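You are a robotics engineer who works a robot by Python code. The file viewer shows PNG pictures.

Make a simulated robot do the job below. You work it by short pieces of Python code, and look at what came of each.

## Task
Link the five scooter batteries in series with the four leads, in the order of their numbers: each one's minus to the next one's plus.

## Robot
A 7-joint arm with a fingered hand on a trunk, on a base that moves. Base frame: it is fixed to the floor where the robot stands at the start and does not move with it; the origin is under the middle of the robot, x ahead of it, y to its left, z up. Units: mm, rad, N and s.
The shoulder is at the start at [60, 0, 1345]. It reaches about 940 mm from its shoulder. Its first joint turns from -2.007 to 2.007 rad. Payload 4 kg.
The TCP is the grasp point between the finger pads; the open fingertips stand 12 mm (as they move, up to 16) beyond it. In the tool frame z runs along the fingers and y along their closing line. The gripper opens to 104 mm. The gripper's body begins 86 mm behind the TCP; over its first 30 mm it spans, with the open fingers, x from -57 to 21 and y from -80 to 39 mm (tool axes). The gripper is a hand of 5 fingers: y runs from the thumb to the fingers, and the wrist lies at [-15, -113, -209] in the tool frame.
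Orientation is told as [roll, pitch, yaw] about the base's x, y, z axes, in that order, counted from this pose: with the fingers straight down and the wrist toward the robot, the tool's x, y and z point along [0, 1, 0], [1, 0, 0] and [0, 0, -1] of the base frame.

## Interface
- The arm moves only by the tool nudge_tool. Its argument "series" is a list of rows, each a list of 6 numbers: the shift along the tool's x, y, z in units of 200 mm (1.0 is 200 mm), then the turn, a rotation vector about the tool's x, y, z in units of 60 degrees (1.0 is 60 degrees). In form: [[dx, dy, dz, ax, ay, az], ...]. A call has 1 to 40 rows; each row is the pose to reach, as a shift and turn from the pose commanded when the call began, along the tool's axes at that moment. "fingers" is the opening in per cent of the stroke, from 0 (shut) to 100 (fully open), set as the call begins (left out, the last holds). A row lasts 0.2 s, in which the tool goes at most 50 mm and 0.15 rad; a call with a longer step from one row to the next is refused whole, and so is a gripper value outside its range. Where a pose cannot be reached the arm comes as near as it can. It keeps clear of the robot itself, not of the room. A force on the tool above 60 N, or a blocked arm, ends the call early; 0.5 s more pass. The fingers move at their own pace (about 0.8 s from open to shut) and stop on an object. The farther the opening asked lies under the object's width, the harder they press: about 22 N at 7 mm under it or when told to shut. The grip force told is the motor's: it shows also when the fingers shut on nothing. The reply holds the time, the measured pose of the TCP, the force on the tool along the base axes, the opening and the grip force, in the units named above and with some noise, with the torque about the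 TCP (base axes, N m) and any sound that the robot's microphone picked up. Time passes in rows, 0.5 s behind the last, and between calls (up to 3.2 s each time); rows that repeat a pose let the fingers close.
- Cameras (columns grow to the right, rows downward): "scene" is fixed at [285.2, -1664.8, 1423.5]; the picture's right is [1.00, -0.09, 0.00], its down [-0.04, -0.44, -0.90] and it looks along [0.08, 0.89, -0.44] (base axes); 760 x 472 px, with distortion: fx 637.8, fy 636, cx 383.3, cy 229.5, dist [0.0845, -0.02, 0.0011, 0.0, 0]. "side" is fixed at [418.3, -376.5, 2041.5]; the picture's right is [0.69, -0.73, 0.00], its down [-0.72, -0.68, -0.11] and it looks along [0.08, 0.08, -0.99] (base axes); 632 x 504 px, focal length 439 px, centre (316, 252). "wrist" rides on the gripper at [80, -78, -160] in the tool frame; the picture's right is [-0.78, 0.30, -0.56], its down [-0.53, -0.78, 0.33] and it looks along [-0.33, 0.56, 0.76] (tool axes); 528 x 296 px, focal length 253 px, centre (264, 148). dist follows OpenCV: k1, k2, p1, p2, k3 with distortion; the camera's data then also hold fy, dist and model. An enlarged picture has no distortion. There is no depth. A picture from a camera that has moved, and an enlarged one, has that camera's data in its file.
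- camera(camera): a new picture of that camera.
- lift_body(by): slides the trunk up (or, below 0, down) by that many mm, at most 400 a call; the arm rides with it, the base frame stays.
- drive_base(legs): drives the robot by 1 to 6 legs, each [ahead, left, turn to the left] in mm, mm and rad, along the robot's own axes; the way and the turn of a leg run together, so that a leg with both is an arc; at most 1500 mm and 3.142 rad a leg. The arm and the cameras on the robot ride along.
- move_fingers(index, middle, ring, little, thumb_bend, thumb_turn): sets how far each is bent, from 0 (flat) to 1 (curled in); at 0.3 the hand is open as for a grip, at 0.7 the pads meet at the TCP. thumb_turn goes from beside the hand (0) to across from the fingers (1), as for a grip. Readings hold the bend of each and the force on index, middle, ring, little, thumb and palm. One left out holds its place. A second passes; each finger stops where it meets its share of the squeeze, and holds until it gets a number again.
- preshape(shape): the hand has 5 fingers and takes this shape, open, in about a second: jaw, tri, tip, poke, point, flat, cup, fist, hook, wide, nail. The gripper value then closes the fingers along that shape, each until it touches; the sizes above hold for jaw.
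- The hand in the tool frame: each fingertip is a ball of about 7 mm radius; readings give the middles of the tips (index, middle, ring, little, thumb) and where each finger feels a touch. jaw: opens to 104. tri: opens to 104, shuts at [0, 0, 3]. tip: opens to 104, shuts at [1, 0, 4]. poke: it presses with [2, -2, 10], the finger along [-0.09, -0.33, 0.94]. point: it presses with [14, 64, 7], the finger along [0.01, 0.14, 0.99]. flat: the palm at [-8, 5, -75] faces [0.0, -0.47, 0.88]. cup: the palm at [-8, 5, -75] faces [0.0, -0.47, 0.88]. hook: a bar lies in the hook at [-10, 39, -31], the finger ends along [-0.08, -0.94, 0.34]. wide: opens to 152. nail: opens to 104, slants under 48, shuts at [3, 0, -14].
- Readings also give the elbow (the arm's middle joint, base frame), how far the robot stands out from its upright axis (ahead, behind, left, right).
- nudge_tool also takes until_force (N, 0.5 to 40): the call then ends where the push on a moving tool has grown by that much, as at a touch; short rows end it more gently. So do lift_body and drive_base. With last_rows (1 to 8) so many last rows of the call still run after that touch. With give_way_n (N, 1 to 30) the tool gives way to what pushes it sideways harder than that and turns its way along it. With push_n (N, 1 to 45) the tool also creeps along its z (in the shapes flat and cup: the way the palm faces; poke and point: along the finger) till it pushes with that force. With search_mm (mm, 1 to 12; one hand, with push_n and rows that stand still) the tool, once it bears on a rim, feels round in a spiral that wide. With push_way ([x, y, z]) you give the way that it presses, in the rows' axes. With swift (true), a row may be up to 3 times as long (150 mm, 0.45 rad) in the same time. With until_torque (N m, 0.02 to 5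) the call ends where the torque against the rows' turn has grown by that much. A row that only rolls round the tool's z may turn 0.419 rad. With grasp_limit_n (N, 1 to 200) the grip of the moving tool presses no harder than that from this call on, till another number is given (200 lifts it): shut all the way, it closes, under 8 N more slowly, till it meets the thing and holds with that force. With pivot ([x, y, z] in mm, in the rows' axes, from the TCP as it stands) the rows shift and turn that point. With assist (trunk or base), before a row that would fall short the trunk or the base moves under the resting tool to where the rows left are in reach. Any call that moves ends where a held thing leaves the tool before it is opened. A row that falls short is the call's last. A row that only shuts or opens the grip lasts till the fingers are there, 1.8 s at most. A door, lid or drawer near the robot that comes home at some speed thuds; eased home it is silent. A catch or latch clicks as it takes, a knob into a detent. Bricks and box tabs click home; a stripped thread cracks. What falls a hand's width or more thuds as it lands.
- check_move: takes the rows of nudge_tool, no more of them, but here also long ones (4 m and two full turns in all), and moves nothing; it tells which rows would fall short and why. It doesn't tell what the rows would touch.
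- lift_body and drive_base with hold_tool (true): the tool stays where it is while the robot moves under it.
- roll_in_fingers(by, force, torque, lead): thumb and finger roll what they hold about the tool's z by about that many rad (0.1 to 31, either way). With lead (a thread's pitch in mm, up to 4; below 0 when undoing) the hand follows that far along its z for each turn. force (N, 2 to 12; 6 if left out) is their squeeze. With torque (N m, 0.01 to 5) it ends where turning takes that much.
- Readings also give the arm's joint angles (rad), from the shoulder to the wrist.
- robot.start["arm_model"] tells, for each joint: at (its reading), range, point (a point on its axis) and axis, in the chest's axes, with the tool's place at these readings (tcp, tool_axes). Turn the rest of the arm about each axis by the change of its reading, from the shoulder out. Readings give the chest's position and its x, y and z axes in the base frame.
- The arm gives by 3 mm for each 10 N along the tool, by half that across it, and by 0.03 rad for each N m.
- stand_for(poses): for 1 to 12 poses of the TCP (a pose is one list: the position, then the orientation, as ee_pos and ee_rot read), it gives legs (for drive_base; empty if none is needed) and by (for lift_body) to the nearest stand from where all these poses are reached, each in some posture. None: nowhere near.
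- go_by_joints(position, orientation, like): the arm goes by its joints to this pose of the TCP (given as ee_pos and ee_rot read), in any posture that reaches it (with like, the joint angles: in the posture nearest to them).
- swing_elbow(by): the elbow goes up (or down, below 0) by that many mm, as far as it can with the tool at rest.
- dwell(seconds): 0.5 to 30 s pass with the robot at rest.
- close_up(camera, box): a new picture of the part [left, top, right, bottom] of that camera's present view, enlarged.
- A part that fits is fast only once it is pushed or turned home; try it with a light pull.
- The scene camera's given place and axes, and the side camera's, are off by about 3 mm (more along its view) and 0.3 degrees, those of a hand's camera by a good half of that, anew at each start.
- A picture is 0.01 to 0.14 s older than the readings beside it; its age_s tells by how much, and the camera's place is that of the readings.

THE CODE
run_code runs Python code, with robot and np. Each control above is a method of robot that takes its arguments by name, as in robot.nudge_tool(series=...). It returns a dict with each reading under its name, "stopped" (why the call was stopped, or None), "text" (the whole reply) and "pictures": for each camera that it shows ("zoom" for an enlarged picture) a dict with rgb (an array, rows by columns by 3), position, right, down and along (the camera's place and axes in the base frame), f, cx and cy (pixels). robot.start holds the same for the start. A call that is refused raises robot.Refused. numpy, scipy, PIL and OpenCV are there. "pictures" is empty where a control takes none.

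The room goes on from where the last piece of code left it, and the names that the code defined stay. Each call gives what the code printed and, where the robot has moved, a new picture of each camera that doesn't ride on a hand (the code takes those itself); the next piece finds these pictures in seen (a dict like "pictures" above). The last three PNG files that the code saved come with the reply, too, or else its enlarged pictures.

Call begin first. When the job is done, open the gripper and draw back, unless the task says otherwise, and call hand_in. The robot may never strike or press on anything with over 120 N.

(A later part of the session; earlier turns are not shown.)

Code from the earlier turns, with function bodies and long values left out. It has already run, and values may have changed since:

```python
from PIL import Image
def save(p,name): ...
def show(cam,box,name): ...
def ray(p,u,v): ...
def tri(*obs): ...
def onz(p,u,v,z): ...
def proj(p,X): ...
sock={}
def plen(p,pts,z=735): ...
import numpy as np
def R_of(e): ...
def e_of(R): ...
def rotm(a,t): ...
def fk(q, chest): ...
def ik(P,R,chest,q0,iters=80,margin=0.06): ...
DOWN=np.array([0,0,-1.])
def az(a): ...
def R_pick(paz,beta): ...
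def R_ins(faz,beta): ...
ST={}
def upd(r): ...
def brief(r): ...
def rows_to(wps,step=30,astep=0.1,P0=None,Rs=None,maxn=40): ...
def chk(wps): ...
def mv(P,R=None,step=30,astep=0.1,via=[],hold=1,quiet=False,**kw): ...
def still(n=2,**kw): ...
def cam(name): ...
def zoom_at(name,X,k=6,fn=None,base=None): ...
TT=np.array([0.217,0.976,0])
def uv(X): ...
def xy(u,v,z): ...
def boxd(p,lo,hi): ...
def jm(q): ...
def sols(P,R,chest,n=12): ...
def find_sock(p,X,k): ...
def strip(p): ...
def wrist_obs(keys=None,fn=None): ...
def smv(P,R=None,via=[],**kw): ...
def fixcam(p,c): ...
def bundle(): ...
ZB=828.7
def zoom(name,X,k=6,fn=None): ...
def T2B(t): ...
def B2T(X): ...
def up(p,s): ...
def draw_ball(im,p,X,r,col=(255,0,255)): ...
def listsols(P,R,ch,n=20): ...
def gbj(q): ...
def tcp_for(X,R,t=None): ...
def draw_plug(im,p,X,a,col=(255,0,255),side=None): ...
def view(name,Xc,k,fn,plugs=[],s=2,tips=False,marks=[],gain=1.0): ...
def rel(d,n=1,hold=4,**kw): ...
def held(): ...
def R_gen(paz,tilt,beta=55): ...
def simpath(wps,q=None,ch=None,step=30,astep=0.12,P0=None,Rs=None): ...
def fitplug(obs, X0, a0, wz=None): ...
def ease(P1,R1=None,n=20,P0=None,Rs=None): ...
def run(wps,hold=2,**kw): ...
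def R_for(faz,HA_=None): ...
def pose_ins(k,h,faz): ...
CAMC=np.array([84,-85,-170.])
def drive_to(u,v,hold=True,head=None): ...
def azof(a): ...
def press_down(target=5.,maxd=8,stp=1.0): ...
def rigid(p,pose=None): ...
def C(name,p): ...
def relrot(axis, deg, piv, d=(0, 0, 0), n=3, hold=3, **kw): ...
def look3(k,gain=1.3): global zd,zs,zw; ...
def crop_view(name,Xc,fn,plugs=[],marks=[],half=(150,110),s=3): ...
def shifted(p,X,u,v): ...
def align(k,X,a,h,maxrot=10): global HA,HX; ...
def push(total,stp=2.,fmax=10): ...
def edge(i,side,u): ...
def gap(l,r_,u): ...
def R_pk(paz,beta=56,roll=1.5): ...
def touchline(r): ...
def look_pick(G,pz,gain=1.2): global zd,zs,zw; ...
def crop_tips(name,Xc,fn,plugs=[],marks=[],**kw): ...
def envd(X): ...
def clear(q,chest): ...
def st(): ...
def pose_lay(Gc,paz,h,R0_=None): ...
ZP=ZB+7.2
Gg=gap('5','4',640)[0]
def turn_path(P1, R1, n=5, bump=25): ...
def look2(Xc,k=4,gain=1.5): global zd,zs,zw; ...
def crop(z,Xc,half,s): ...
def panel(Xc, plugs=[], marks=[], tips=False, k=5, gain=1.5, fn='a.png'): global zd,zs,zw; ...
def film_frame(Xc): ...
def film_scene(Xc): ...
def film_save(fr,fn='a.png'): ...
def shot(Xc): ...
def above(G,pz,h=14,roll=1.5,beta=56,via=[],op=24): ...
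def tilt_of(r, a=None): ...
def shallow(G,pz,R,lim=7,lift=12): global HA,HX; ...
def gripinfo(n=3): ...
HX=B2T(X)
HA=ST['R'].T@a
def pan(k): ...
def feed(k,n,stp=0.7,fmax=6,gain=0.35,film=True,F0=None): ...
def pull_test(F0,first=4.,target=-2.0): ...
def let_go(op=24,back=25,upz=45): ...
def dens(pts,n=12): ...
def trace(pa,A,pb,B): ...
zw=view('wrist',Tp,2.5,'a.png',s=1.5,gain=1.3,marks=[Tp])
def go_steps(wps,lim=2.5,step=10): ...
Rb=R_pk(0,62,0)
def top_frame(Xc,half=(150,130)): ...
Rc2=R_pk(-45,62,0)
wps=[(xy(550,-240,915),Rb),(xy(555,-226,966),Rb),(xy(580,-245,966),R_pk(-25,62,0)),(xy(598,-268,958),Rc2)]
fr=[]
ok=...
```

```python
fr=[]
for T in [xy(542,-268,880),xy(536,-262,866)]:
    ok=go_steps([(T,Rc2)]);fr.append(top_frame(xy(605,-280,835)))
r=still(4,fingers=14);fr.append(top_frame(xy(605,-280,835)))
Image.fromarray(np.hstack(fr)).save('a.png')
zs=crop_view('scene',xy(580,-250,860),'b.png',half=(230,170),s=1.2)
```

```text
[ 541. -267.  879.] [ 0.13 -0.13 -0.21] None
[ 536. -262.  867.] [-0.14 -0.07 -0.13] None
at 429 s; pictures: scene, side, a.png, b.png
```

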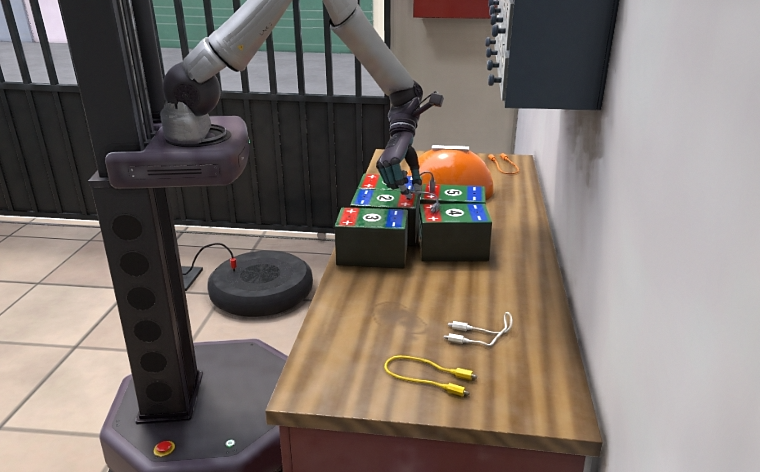

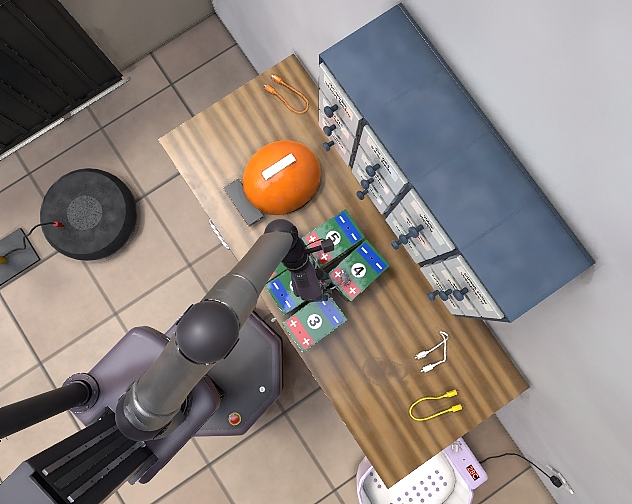

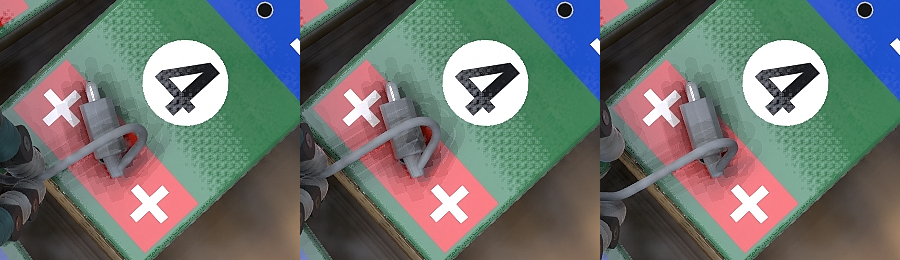

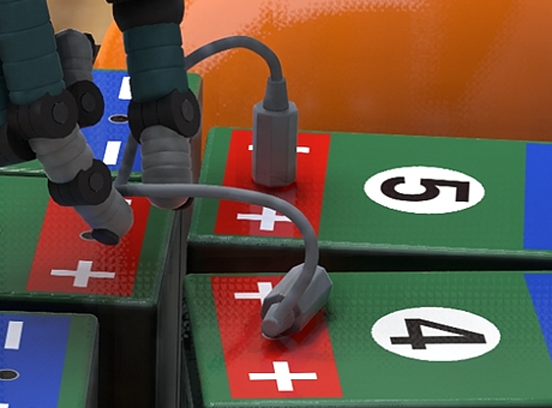

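```python
r=still(3,fingers=28)
r=rel(-ST['R'][:,2]*50+[0,0,15],n=6,hold=0)
r=smv(xy(500,-130,950),R_pk(-20,70,0),hold=2);st()
zd=crop_view('side',xy(570,-250,845),'a.png',half=(150,150),s=2.4)
zs=crop_view('scene',xy(570,-240,850),'b.png',half=(150,130),s=2.4)
```

```text
pos [459.4, -234.8, 949.2] rot [0.353, -0.003, -1.922] F [0.24, -0.06, -0.19] gap 29.6 ff 0.1 stop None
q [-0.09  0.61  0.39  1.72  2.22 -1.34 -0.18] chest [ -58.8 -271.3 1084.     0. ] clear 123
at 434 s; pictures: scene, side, a.png, b.png
```

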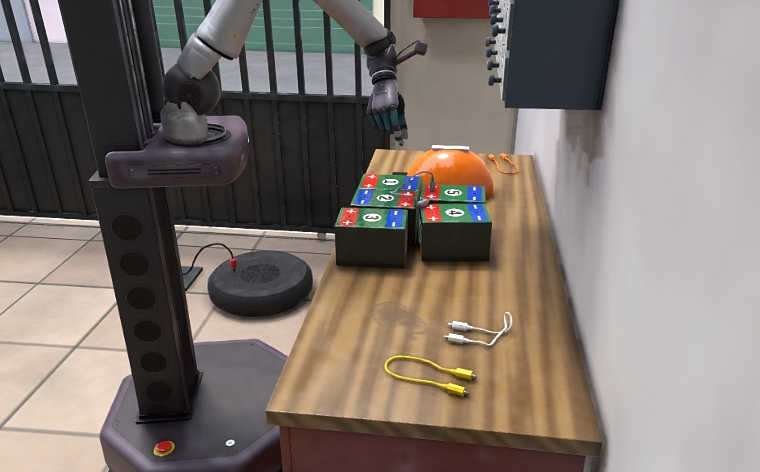

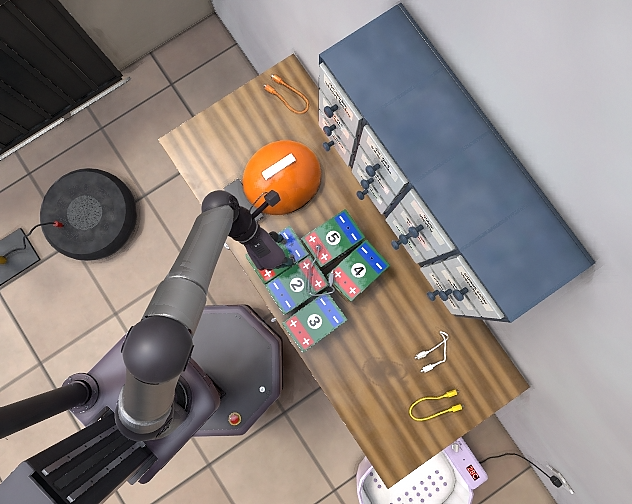

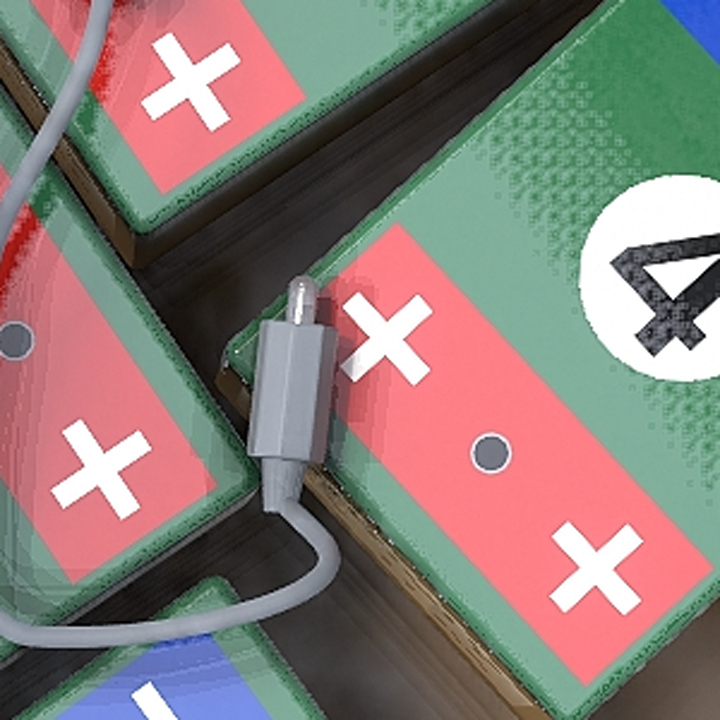

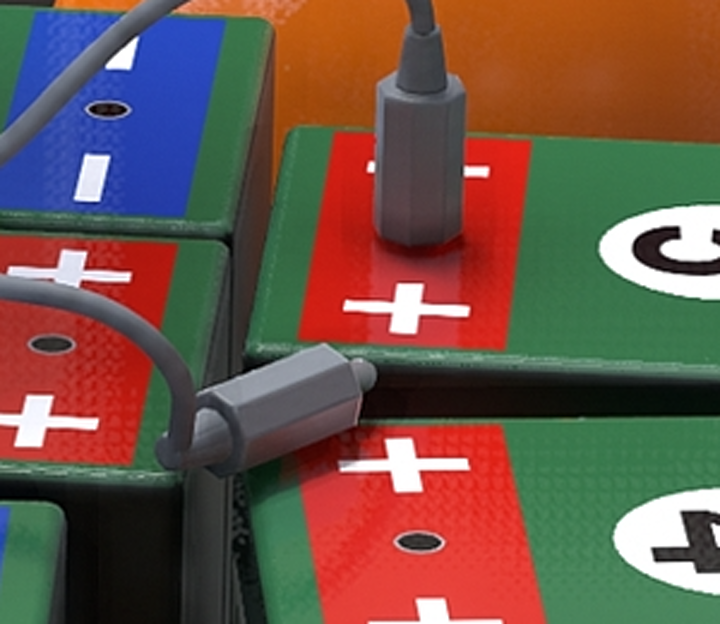

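```python
XB,aB=fitplug([(zd,303,291,20),(zd,280,512,-22),(zd,287,458,-12.7),(zs,361,374,20),(zs,168,450,-22),(zs,211,433,-12.7)],xy(557,-243,836),az(40))
print(uv(XB),aB,azof(aB))
cab=trace(zd,[(305,525),(328,560),(300,597),(240,618),(150,633),(40,637)],zs,[(180,450),(183,410),(170,365),(135,325),(80,298),(0,290)])
for c in cab: print(np.round([(c-XB)@az(azof(aB)),(c-XB)@az(azof(aB)-90),c[2]-ZB]))
```

```text
res [ 0.3 -0.2 -0.  -0.4 -0.3  0.6 -0.3  0.   0.2 -0.   0.2 -0. ]
[ 556.3  -247.45  836.13] [0.8  0.6  0.01] 36.90669921047853
(305, 525) [ 544. -269.  840.] 0.0
(328, 560) [ 543. -277.  854.] 0.0
(300, 597) [ 535. -280.  865.] 0.1
(240, 618) [ 524. -277.  867.] 0.1
(150, 633) [ 512. -269.  864.] 3.8
(40, 637) [ 503. -258.  858.] 11.9
[-24.   5.  11.]
[-31.  10.  25.]
[-39.   5.  36.]
[-44.  -6.  38.]
[-46. -19.  35.]
[-43. -34.  30.]
at 434 s; pictures: none, as the robot has not moved
```

```python
G=XB.copy();G[2]=ZP;pz=azof(aB)
def R_pk(paz,beta=56,roll=0.8):
    p=az(paz);b=np.radians(beta);z=p*np.cos(b)+DOWN*np.sin(b);x=p*np.sin(b)-DOWN*np.cos(b)
    R=np.array([x,np.cross(z,x),z]).T;sg=np.sign(np.cross(p,R[:,1])@DOWN)
    return rotm(p,np.radians(roll*sg))@R
R=above(G,pz,h=13,roll=0,beta=93,via=[(xy(520,-220,935),R_pk(15,85,0))],op=21)
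panel(G,[(G,az(pz))],tips=True,k=4,gain=1.1)
```

```text
pos [492.0, -362.6, 853.6] rot [-0.052, 0.0, -0.926] F [-0.09, -0.01, -0.42] gap 22.5 ff 0.1 stop None
q [ 0.27  0.72  0.34  1.86  1.71 -0.73 -1.08] chest [ -61.  -273.4 1083.8    0. ] clear 103
at 437 s; pictures: scene, side, a.png
```

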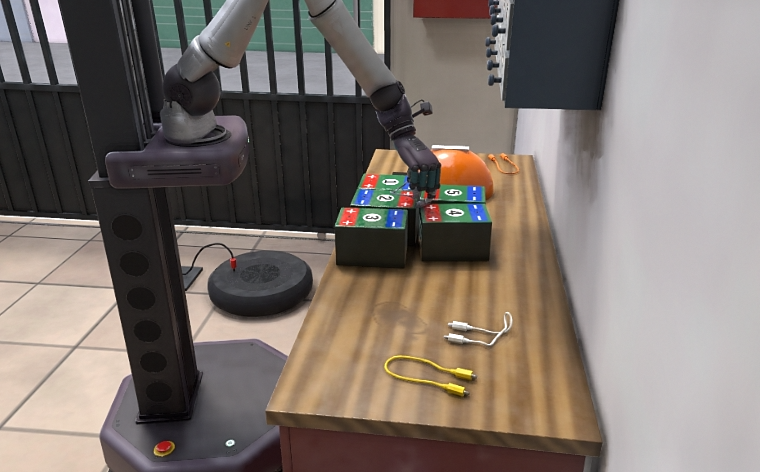

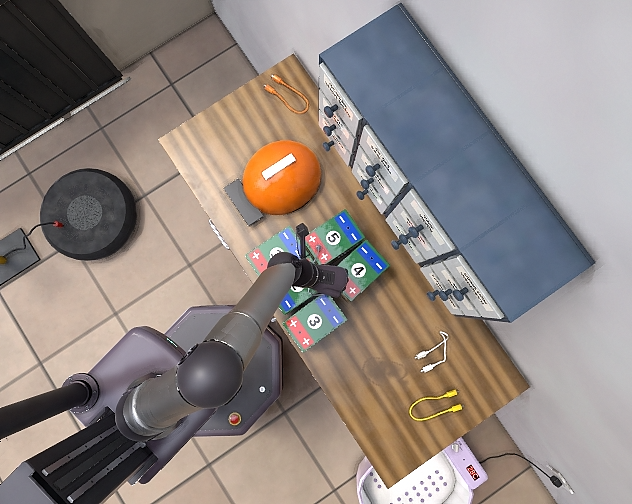

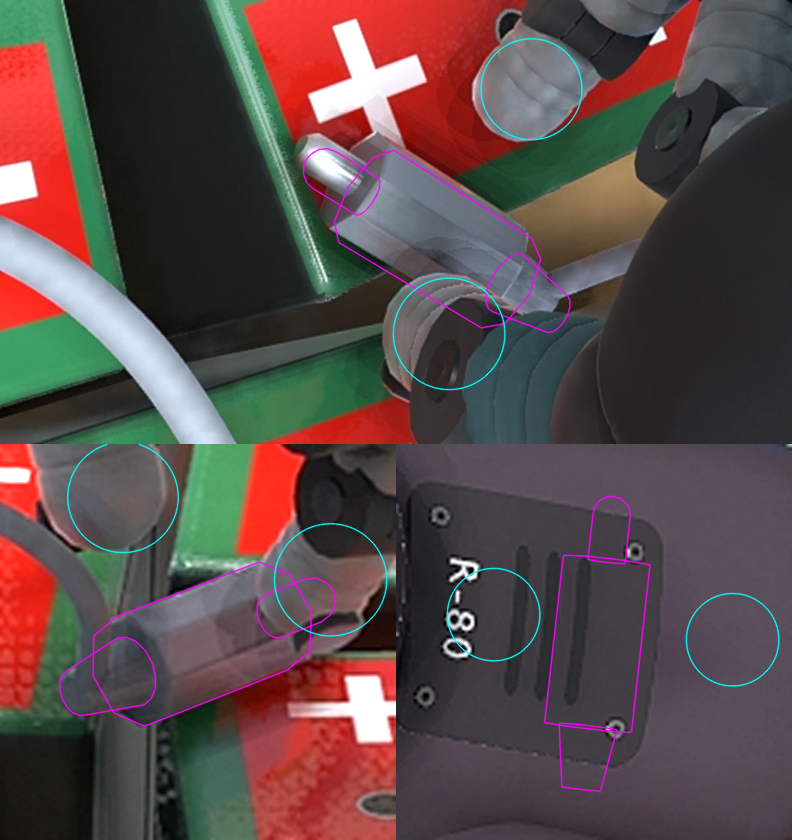

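```python
def shallow(G,pz,R,lim=7,lift=12,press=2.0):
    global HX,HA
    r=smv(tcp_for(G+[0,0,4],R),R,step=6,hold=1,quiet=True)
    r=press_down(press,9,1.0)
    r=still(7,fingers=0,grasp_limit_n=lim);brief(r);print(r['finger forces'])
    HA=ST['R'].T@az(pz);HX=np.array([0.8,0,3.2])+np.array([-HA[2],0,HA[0]])*2.0
    r=rel([0,0,3],n=2,hold=1)
    r=still(3,fingers=0,grasp_limit_n=lim);print(r['finger forces'])
    r=rel([0,0,lift-3],n=3,hold=2);brief(r);print(r['finger forces'],tilt_of(r))
    return r
r=shallow(G+az(pz)*0.8,pz,R)
assert r['finger_gap']>6
P1,R1=pose_lay(Gg,81.5,6)
wps=[pose_lay((G+Gg)/2-TT*15,60,14),pose_lay(Gg,81.5,12),(P1,R1)]
simpath(wps)
```

```text
[488.5, -362.5, 842.0] [-0.14, -0.34, -0.05] [0.0, 0.1, 0.0, 0.0, 0.1, 0.0]
[488.5, -360.9, 841.1] [0.2, 0.16, -0.19] [0.1, 0.0, 0.0, 0.0, 0.0, 0.1]
[487.6, -361.7, 841.0] [0.0, -0.02, 0.08] [0.0, 0.0, 0.0, 0.0, 0.0, 0.0]
[487.3, -362.2, 840.3] [0.48, -0.22, 2.56] [2.6, 0.1, 0.0, 0.0, 0.0, 0.1]
['touch: [[2.7, 19.6, 12.1], -, -, -, -]'] [0.4, 18.1, 3.1] [0.1, -18.2, 3.4]
pos [487.6, -362.7, 840.4] rot [-0.049, -0.003, -0.928] F [0.45, -0.92, 3.19] gap 10.6 ff 6.7 stop None
   | touch: [[0.7, 7.8, 6.1], -, -, -, [0.4, -7.8, 3.8]]
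[8.7, 0.1, 0.0, 0.0, 6.5, 0.0]
[6.1, 0.1, 0.1, 0.1, 6.1, 0.0]
pos [487.7, -361.8, 850.7] rot [-0.052, 0.0, -0.926] F [0.04, 0.22, -0.15] gap 10.6 ff 6.4 stop None
   | touch: [[0.3, 7.2, 4.2], -, -, -, [0.9, -8.0, 4.1]]
[6.4, 0.1, 0.1, 0.1, 6.1, 0.0] [0.2, 0.9]
[ 530. -370.  855.] True [ 0.36  0.74  0.33  1.81  1.53 -0.46 -1.36] cl 101
[ 579. -347.  853.] True [ 0.43  0.83  0.4   1.67  1.63 -0.27 -1.84] cl 103
[ 579. -347.  847.] True [ 0.42  0.84  0.39  1.66  1.59 -0.26 -1.8 ] cl 97
at 447 s; pictures: scene, side
```

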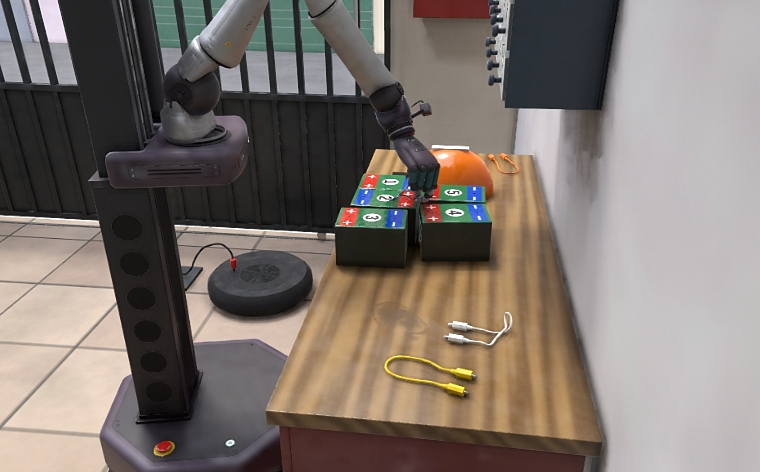

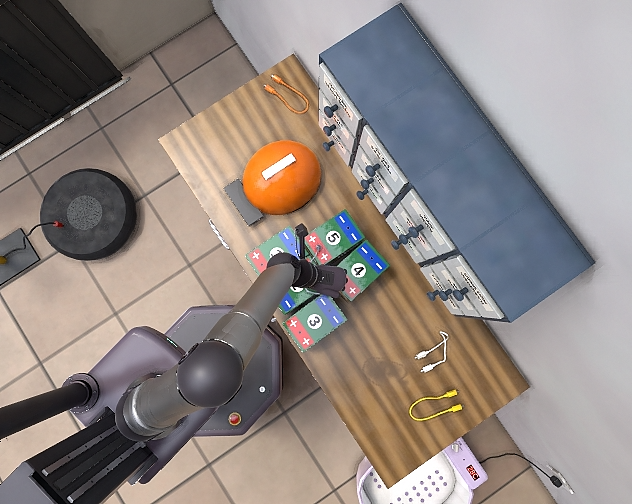

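```python
r=smv(*wps[-1],via=wps[:-1],step=10,astep=0.08,hold=2);st()
Rg=R_pk(81.5,56,-1.5);Pg=tcp_for(Gg,Rg)
HAs,HXs=HA.copy(),HX.copy()
HA=np.array([0.83,0,0.56]);HX=np.array([1,0,3.5])
simpath([(Pg,R_pk(81.5,75,0)),(Pg,Rg),(Pg+[0,0,25],Rg),(xy(660,-240,880),R_gen(85,45,56)),pose_ins('4-',10,-90)])
HA,HX=HAs,HXs
panel(Gg,[held()],tips=True,k=4,gain=1.1)
```

```text
pos [577.9, -348.4, 848.5] rot [-0.046, 0.001, -0.149] F [-0.03, -0.15, 0.18] gap 10.6 ff 7.6 stop None
   | touch: [[0.0, 6.4, 3.3], -, -, -, [0.8, -8.4, 4.0]]
q [ 0.42  0.83  0.39  1.67  1.6  -0.26 -1.8 ] chest [ -60.7 -273.6 1083.8    0. ] clear 99
[ 578. -349.  839.] True [ 0.76  0.99  0.69  1.65  1.84 -0.15 -2.15] cl 80
[ 578. -349.  839.] True [ 1.12  1.38  1.13  1.6   2.   -0.27 -2.6 ] cl 58
[ 578. -349.  864.] True [ 1.13  1.35  1.17  1.61  2.02 -0.31 -2.59] cl 83
[ 592. -377.  880.] True [ 0.6   0.87  0.65  1.6   1.6  -0.49 -2.1 ] cl 89
[ 607. -402.  865.] True [ 0.18  1.02  0.36  1.54  1.14 -1.01 -1.96] cl 41
at 450 s; pictures: scene, side, a.png
```

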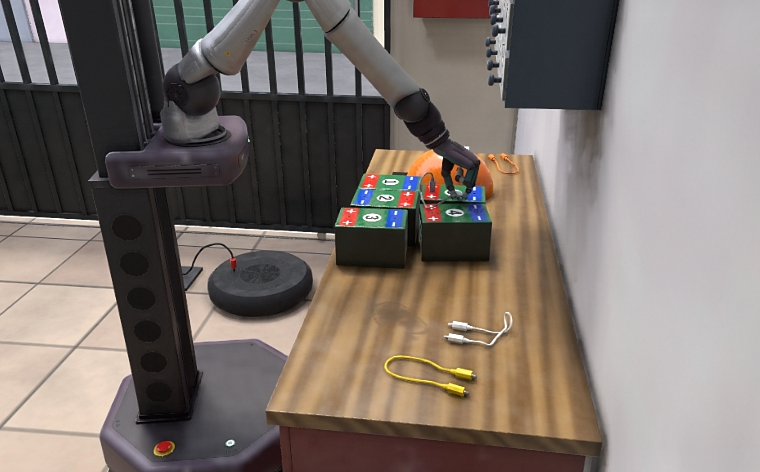

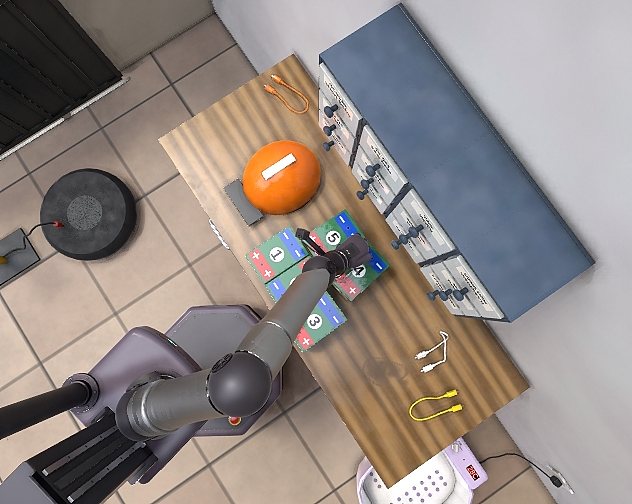

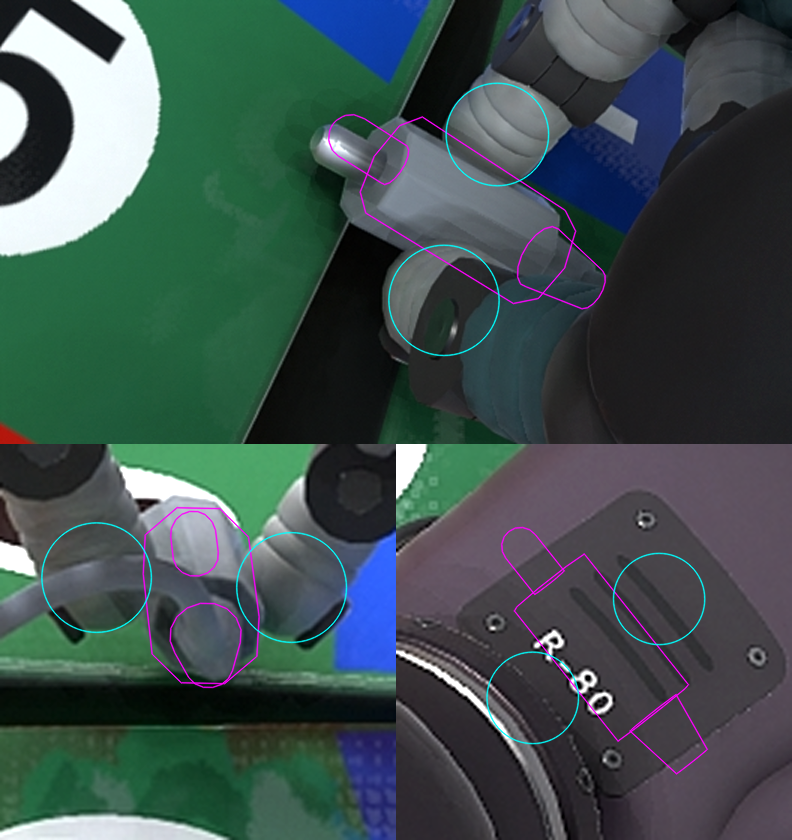

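```python
Rg=R_pk(80,55,-1.5);Gq=Gg-az(81.5)*0.8
r=smv(tcp_for(Gq+[0,0,17],Rg),Rg,via=[(tcp_for(Gq+[0,0,17],ST['R']),ST['R'])],step=8,astep=0.05,hold=3);st()
r=smv(tcp_for(Gq+[0,0,12],Rg),Rg,step=3,hold=3);F0=np.array(r['mean force'])
fr=[]
for i in range(8):
    r=rel([0,0,-1.5],n=2,hold=2);F=np.array(r['mean force'])-F0
    print(r['ee_pos'],F,r['finger forces'],r['finger_gap'])
    if F[2]>3 or r['finger_gap']<6:break
panel(Gg,[(Gg,az(81.5))],tips=True,k=4,gain=1.1)
```

```text
pos [578.9, -347.0, 855.0] rot [0.605, -0.03, -0.172] F [0.22, -0.2, -0.2] gap 9.2 ff 7.0 stop None
   | touch: [[1.1, 8.8, 4.9], -, -, -, [1.9, -6.9, 4.5]]
q [ 1.12  1.34  1.13  1.62  1.99 -0.26 -2.53] chest [ -58.8 -273.2 1083.9    0. ] clear 74
pos [577.9, -351.2, 850.9] rot [0.614, -0.028, -0.183] F [0.08, -0.19, -0.12] gap 9.2 ff 7.0 stop None
   | touch: [[1.3, 7.8, 5.4], -, -, -, [1.6, -6.9, 4.2]]
[578.0, -352.2, 850.2] [-0.6   0.28  0.19] [6.0, 0.0, 0.1, 0.1, 5.8, 0.0] 9.2
[578.4, -352.4, 846.8] [-0.59  0.26 -0.33] [6.0, 0.1, 0.0, 0.1, 5.8, 0.0] 9.2
[578.1, -351.9, 846.1] [0.19 0.68 1.  ] [6.5, 0.1, 0.1, 0.1, 6.0, 0.0] 9.2
[578.6, -352.7, 844.3] [-0.02  1.19  2.09] [7.1, 0.1, 0.0, 0.1, 6.8, 0.1] 9.4
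[578.1, -352.1, 844.2] [0.   0.78 1.95] [7.1, 0.0, 0.0, 0.1, 7.1, 0.0] 10.8
[578.7, -352.4, 843.2] [-0.01  0.28  2.98] [7.4, 0.0, 0.1, 0.0, 7.6, 0.0] 10.8
[579.4, -351.6, 842.9] [-0.25  0.75  5.06] [7.0, 0.0, 0.0, 0.0, 7.9, 0.0] 11.1
at 462 s; pictures: scene, side, a.png
```

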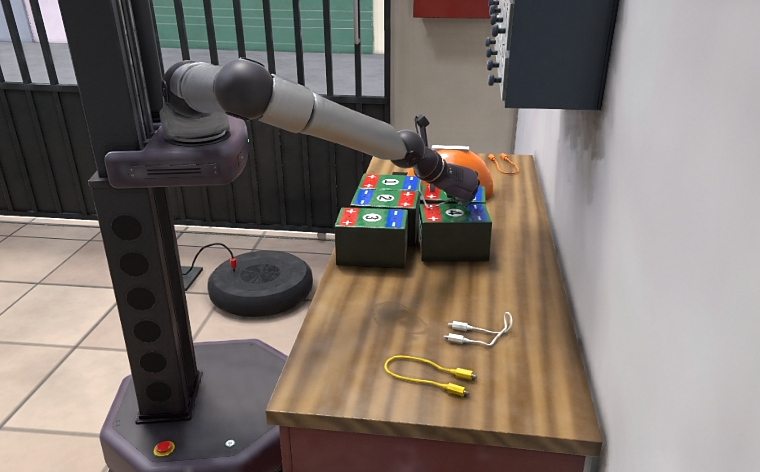

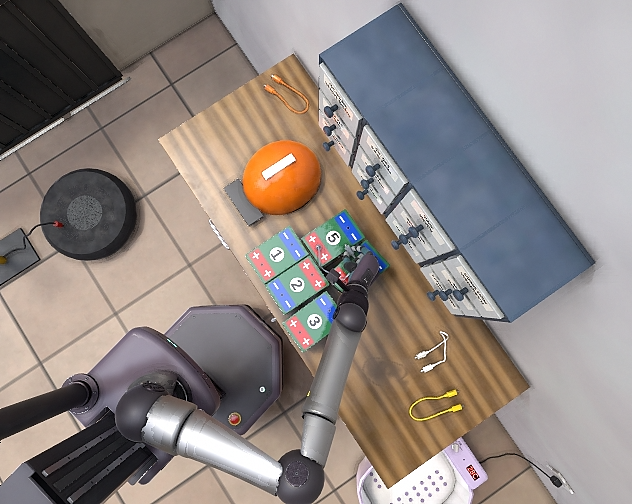

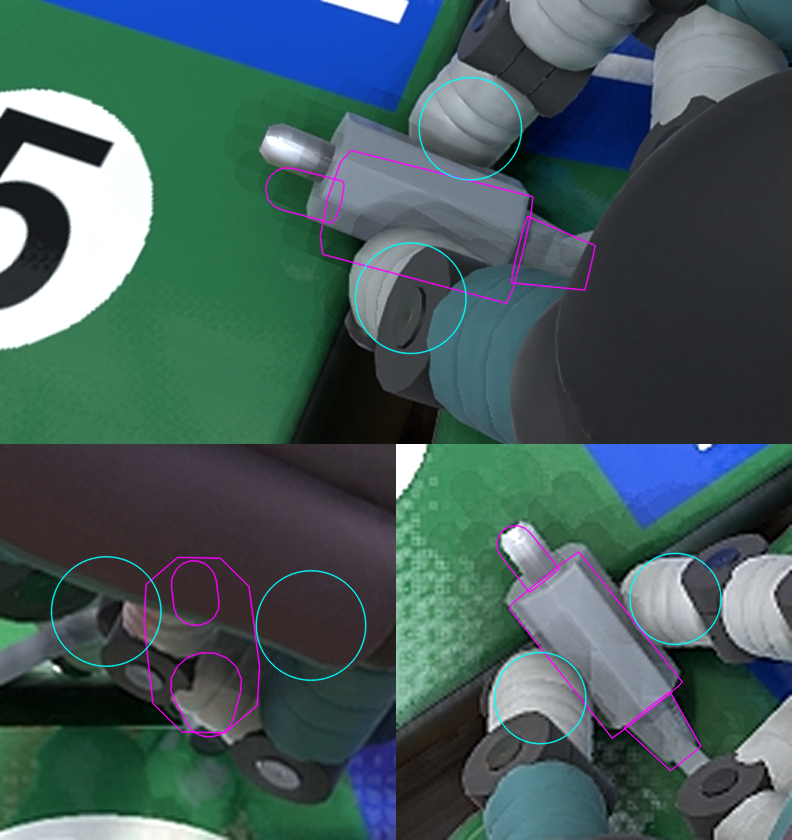

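```python
r=still(4,fingers=0,grasp_limit_n=2);print(r['ee_pos'],np.array(r['mean force'])-F0,r['finger forces'],r['finger_gap'])
for i in range(3):
    r=rel([0,0,-0.8],n=1,hold=3);F=np.array(r['mean force'])-F0
    print(r['ee_pos'],F,r['finger forces'],r['finger_gap'])
    if F[2]>3 or r['finger_gap']<6 or r['ee_pos'][2]<839.8:break
panel(Gg,[(Gg,az(81.5))],tips=True,k=4,gain=1.1)
```

```text
[577.7, -352.5, 840.1] [-0.22  1.22  2.55] [2.6, 0.0, 0.0, 0.0, 2.4, 0.0] 9.0
[577.7, -352.9, 839.9] [0.48 0.93 1.72] [3.5, 0.0, 0.1, 0.0, 3.2, 0.1] 5.4
at 465 s; pictures: scene, side, a.png
```

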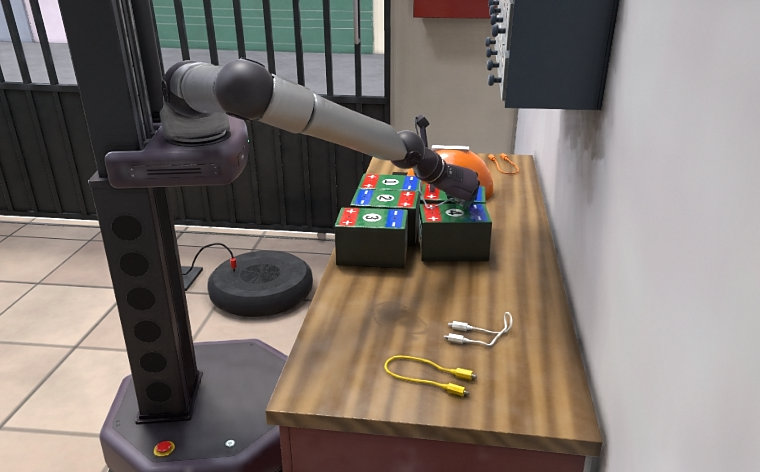

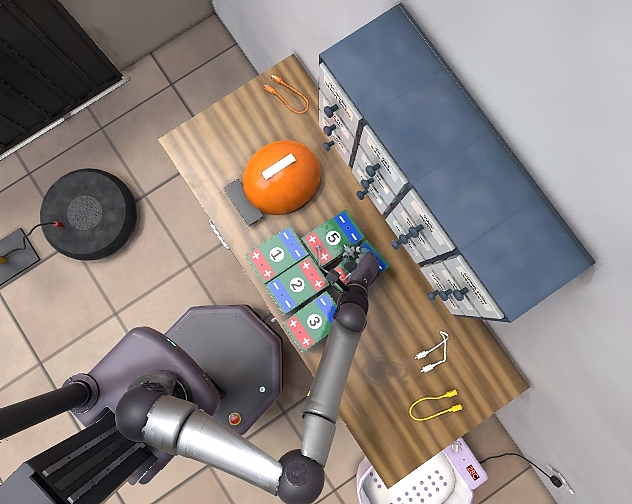

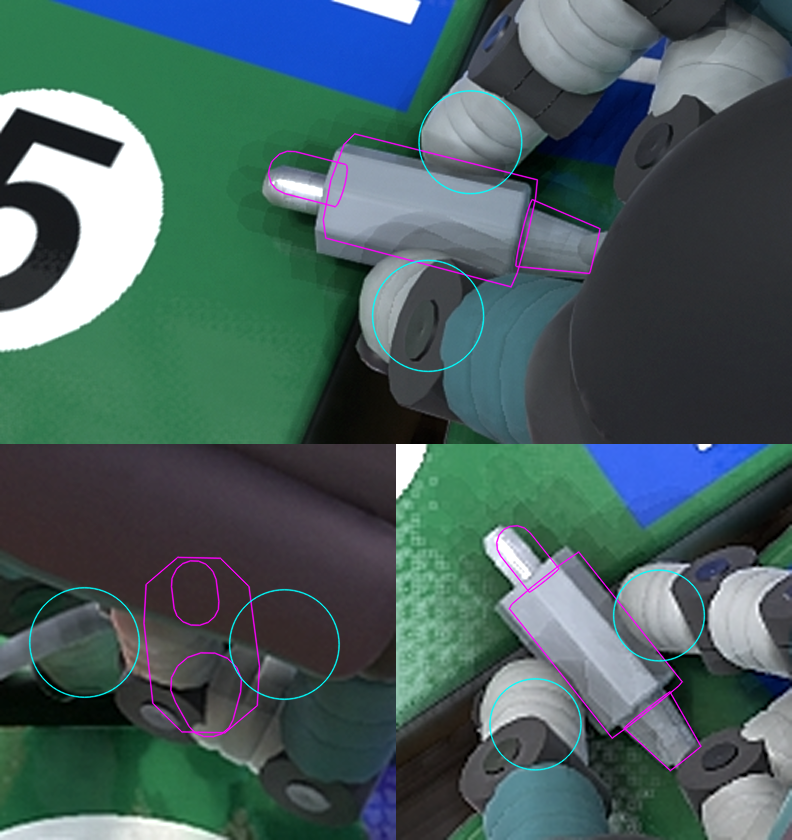

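```python
r=still(5,fingers=0,grasp_limit_n=200);brief(r);print(r['finger forces'])
HA=ST['R'].T@az(83);HX=np.array([0.7,-1,3.])+HA*2.3
r=rel([0,0,6],n=2,hold=1)
r=still(3,fingers=0,grasp_limit_n=200);brief(r)
gripinfo()
panel(held()[0],[held()],tips=True,k=4,gain=1.1)
```

```text
pos [577.7, -352.5, 840.2] rot [0.613, -0.028, -0.181] F [0.03, 0.84, 2.11] gap 3.8 ff 21.5 stop None
   | touch: [[0.6, 6.3, 4.6], -, -, -, [-1.2, -9.5, 4.9]]
[23.4, 0.0, 0.1, 0.0, 23.1, 0.0]
pos [579.1, -351.6, 845.5] rot [0.614, -0.026, -0.182] F [-0.11, -0.23, -0.33] gap 3.4 ff 22.1 stop None
   | touch: [[-0.7, 5.6, 5.1], -, -, -, [-1.2, -9.7, 3.7]]
forces [22.3, 0.1, 0.0, 0.1, 22.5, 0.1] touch [[-0.07  6.1   4.77]
 [-0.97 -8.57  3.67]] tips [[  1.3   8.6   5.3]
 [ -0.7 -13.1   2.6]] out [0.35 1.03] along [-1.28  0.13]
at 468 s; pictures: scene, side, a.png
```

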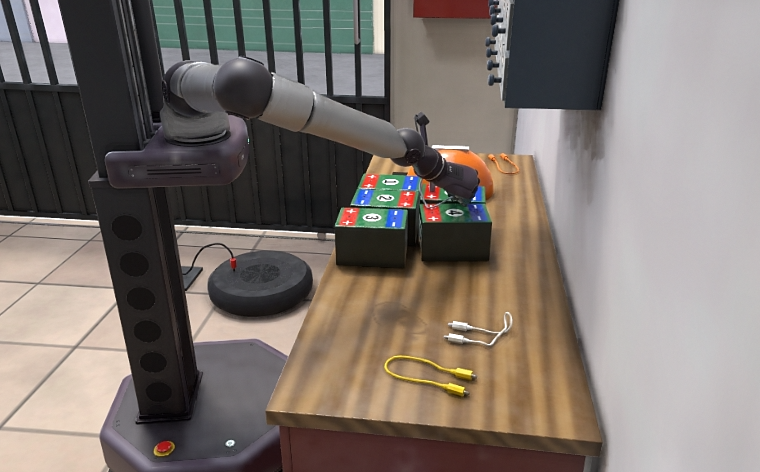

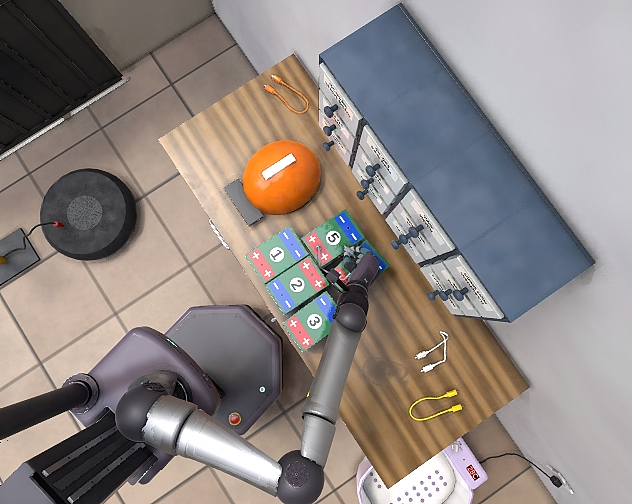

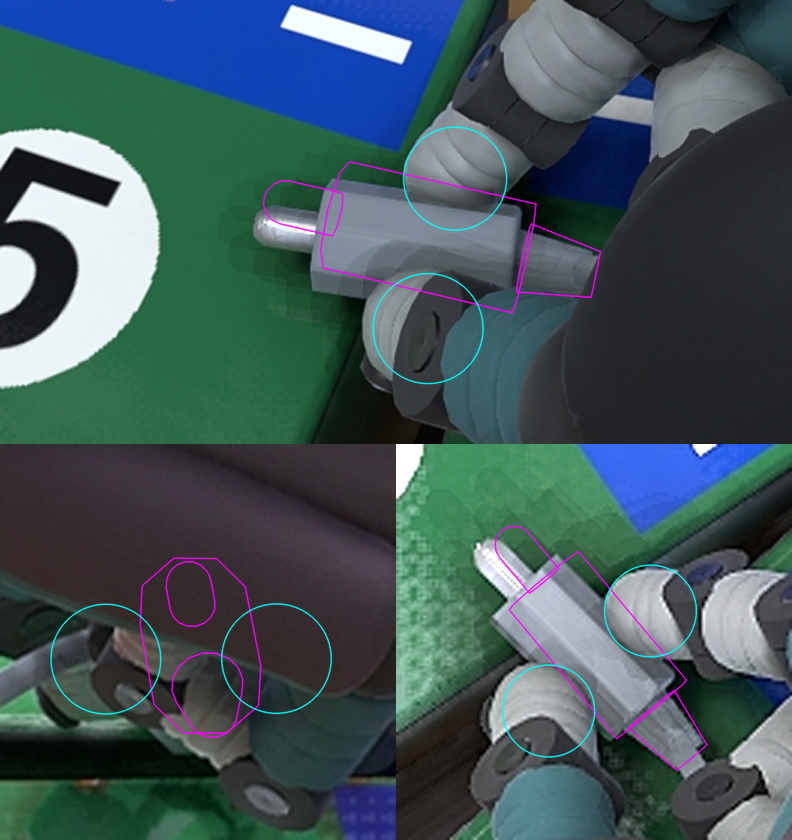

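```python
HA=ST['R'].T@az(89);HX=HX+np.array([0.3,-1.3,0.3])
def to_socket(k,faz,h=9,n=5,bump=20,minclear=12):
    P1,R1=pose_ins(k,h,faz);Pe,Re=pose_ins(k,-10,faz);print('cam at end',uv(Pe+Re@CAMC).round())
    wps=turn_path(P1,R1,n,bump)
    q=ST['q'].copy();cl=1e9
    for P,R in wps+[(Pe,Re)]:
        q,ok=ik(P,R,ST['chest'],q);c=clear(q,ST['chest']);cl=min(cl,c)
        if not ok: raise RuntimeError('ik fails at %s %s'%(P,q))
    print('clear',round(cl),q)
    assert cl>minclear
    r=smv(*wps[-1],via=wps[:-1],astep=0.11,hold=3);st();print(r['finger forces'])
    pan(k)
r=rel([0,0,15],n=2,hold=0)
to_socket('4-',-88)
```

```text
cam at end [ 549. -102.  861.]
clear 12 [ 0.04  1.04  0.13  1.61  0.98 -0.97 -1.56]
pos [608.3, -403.2, 867.0] rot [-0.962, -0.161, 0.04] F [-0.07, 0.08, -0.11] gap 3.4 ff 22.0 stop None
   | touch: [[0.0, 5.5, 4.9], -, -, -, [-0.9, -8.5, 3.5]]
q [ 0.09  0.98  0.2   1.63  0.98 -0.98 -1.62] chest [ -59.6 -272.9 1083.     0. ] clear 33
[21.9, 0.0, 0.0, 0.0, 22.1, 0.0]
at 474 s; pictures: scene, side, a.png
```

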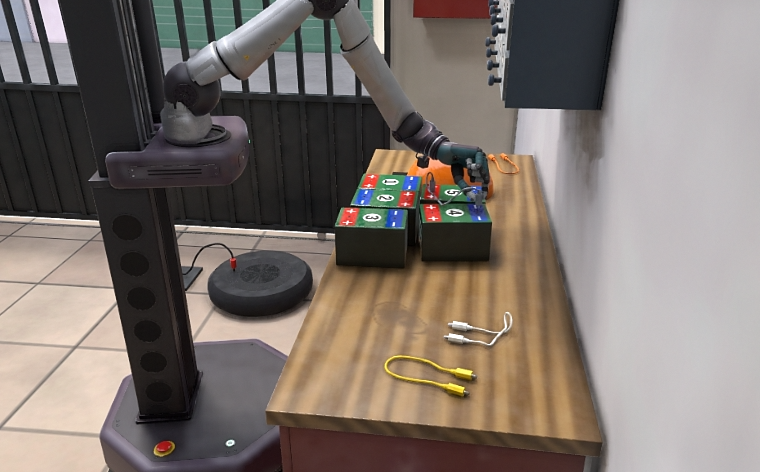

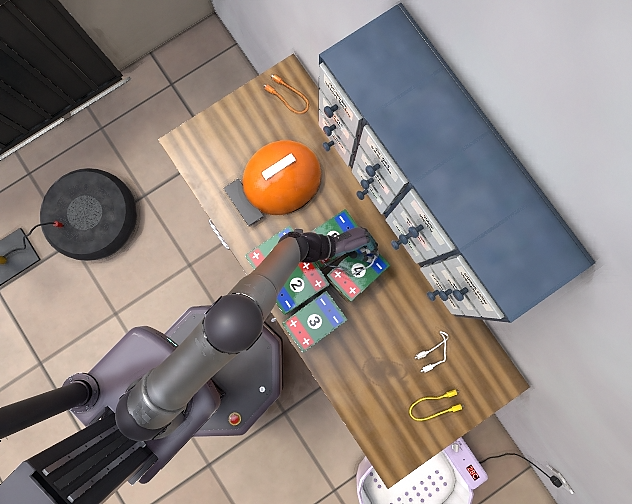

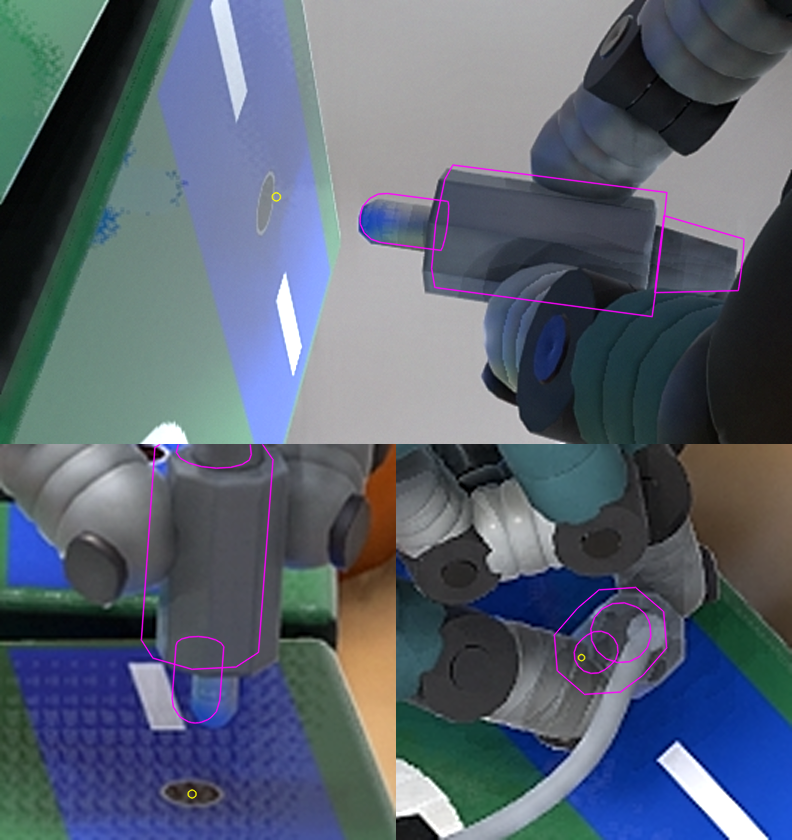

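```python
def fit_at(k,ws,obs):
    zw2=shifted(zw,sock[k],*ws) if ws else zw
    m={'w':zw2,'s':zs,'d':zd}
    X,a=fitplug([(m[c],u,v,o) for c,u,v,o in obs],*held())
    print('axis',a,'tip-sock',X+a*23-sock[k]);return X,a
X,a=fit_at('4-',(266,203),[('w',383,220,20),('w',652,250,-12.7),('w',737,268,-22),('s',213,706,20),('s',219,645,12.7),('s',231,463,-12.7),('d',639,637,-12.7),('d',647,630,-22)])
r=align('4-',X,a,2.5,maxrot=5)
pan('4-')
```

```text
res [-0.2 -0.   0.1  0.8 -0.6 -0.   0.2 -0.3 -0.1  0.5  0.  -0.7  0.1 -0.3
  0.2 -0.2]
axis [ 0.  0. -1.] tip-sock [ 1.31 -2.88 10.38]
pos [607.3, -401.1, 858.1] rot [-0.962, -0.161, 0.042] F [-0.44, 0.06, -0.01] gap 3.4 ff 21.9 stop None
   | touch: [[-0.2, 6.4, 4.8], -, -, -, [-0.5, -8.1, 4.6]]
[22.0, 0.0, 0.0, 0.0, 22.2, 0.0]
at 474 s; pictures: scene, side, a.png
```

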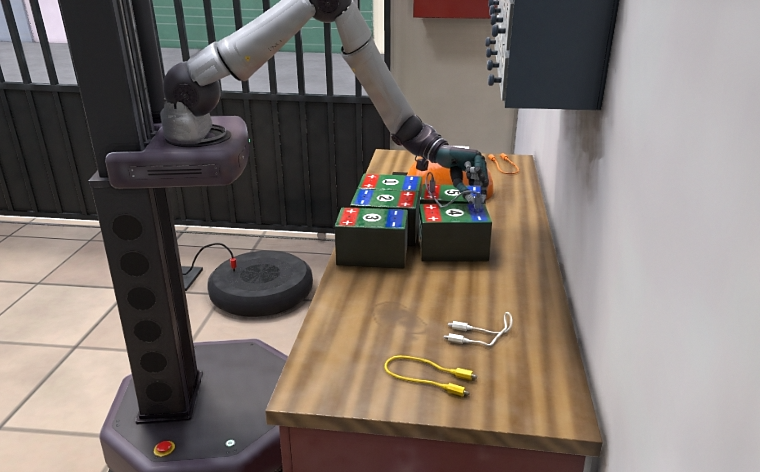

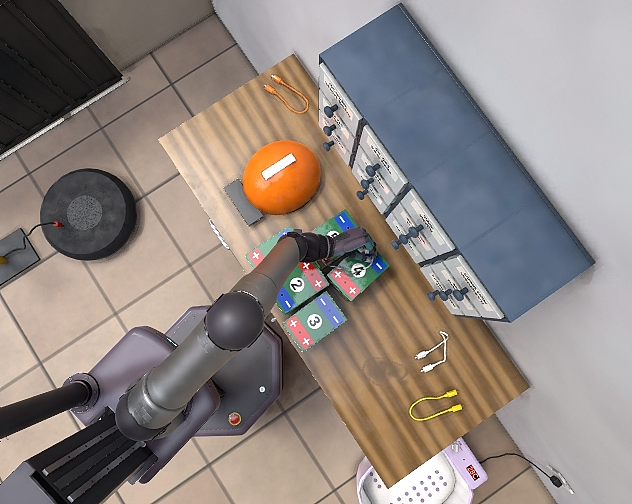

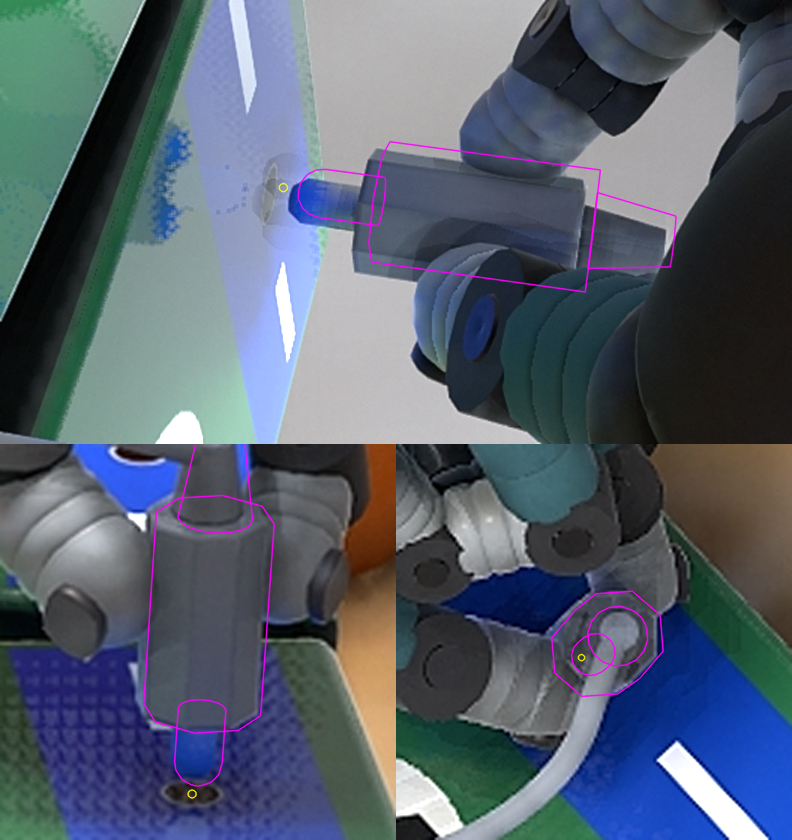

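```python
def feed(k,n=26,fmax=16.5,gain=0.35,F0=None):
    if F0 is None: F0=np.array(still(5)['mean force'])
    lat=np.zeros(3);tot=np.zeros(3);snap=None;F=np.zeros(3)
    for i in range(n):
        stp=0.7 if F[2]<4 else 1.1
        d=lat+[0,0,-stp];tot+=d
        r=rel(d,n=1,hold=4)
        if r['stopped'] or 'mean force' not in r: print(r['stopped']);return F0,False
        F=np.array(r['mean force'])-F0;h=[l for l in r['text'].split('\n') if 'heard' in l]
        print(np.round(tot,1),r['ee_pos'][2],'F',np.round(F,1),r['finger forces'][0],r['finger forces'][4],*h)
        if h and 'snap' in h[0]: snap=i
        if snap is not None and i>=snap+2: return F0,True
        lat=np.array([F[0],F[1],0])*gain if np.hypot(F[0],F[1])>0.5 else np.zeros(3)
        if np.linalg.norm(lat)>0.6: lat*=0.6/np.linalg.norm(lat)
        if F[2]>fmax or min(r['finger forces'][0],r['finger forces'][4])<12 or np.hypot(F[0],F[1])>3:break
    return F0,snap is not None
r=rel([-0.2,0.1,-1],n=1,hold=0)
F0,ok=feed('4-');print(ok)
pan('4-')
```

```text
[ 0.   0.  -0.7] 856.0 F [-0.2  0.2  0.2] 21.9 22.0
[ 0.   0.  -1.4] 855.8 F [0.4 0.1 0.4] 22.6 21.9
[ 0.   0.  -2.1] 855.3 F [1.2 0.5 0.8] 22.6 21.8
[ 0.4  0.2 -2.8] 855.1 F [-0.2  0.5  1.4] 22.0 22.6
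[ 0.4  0.4 -3.5] 854.7 F [-0.1  0.2  2. ] 22.3 22.2
[ 0.4  0.4 -4.2] 854.7 F [0.2 0.4 3.5] 22.5 22.3
[ 0.4  0.4 -4.9] 854.7 F [0.3 0.7 2.9] 22.5 22.3
[ 0.5  0.6 -5.6] 853.8 F [-0.3 -0.1  3.9] 21.9 22.2
[ 0.5  0.6 -6.3] 852.6 F [-0.5  0.4  5.2] 22.0 22.4
[ 0.3  0.8 -7.4] 852.3 F [0.  0.7 6.1] 22.0 22.5
[ 0.3  1.  -8.5] 851.5 F [-0.4  0.2  6.6] 21.7 22.7
[ 0.3  1.  -9.6] 851.1 F [-1.3  0.4  8.1] 21.5 23.1
[ -0.2   1.1 -10.7] 850.9 F [-0.6  0.8  9.5] 22.1 22.6
[ -0.4   1.4 -11.8] 850.6 F [-0.1  0.7 10. ] 22.4 22.4
[ -0.4   1.7 -12.9] 850.0 F [ 0.1  0.9 11.3] 23.5 23.3
[ -0.4   2.  -14. ] 849.5 F [-0.6  1.1 13.1] 23.2 24.0
[ -0.6   2.4 -15.1] 849.8 F [-0.9  0.4 14.2] 22.7 23.4
[ -0.9   2.5 -16.2] 845.7 F [-0.9 -0.3 11.4] 22.6 22.2 heard: snap
[ -1.2   2.4 -17.3] 845.5 F [-0.1  0.  12.4] 22.9 22.2
[ -1.2   2.4 -18.4] 845.3 F [-0.7 -0.2 14.4] 22.6 22.3
True
at 498 s; pictures: scene, side, a.png
```

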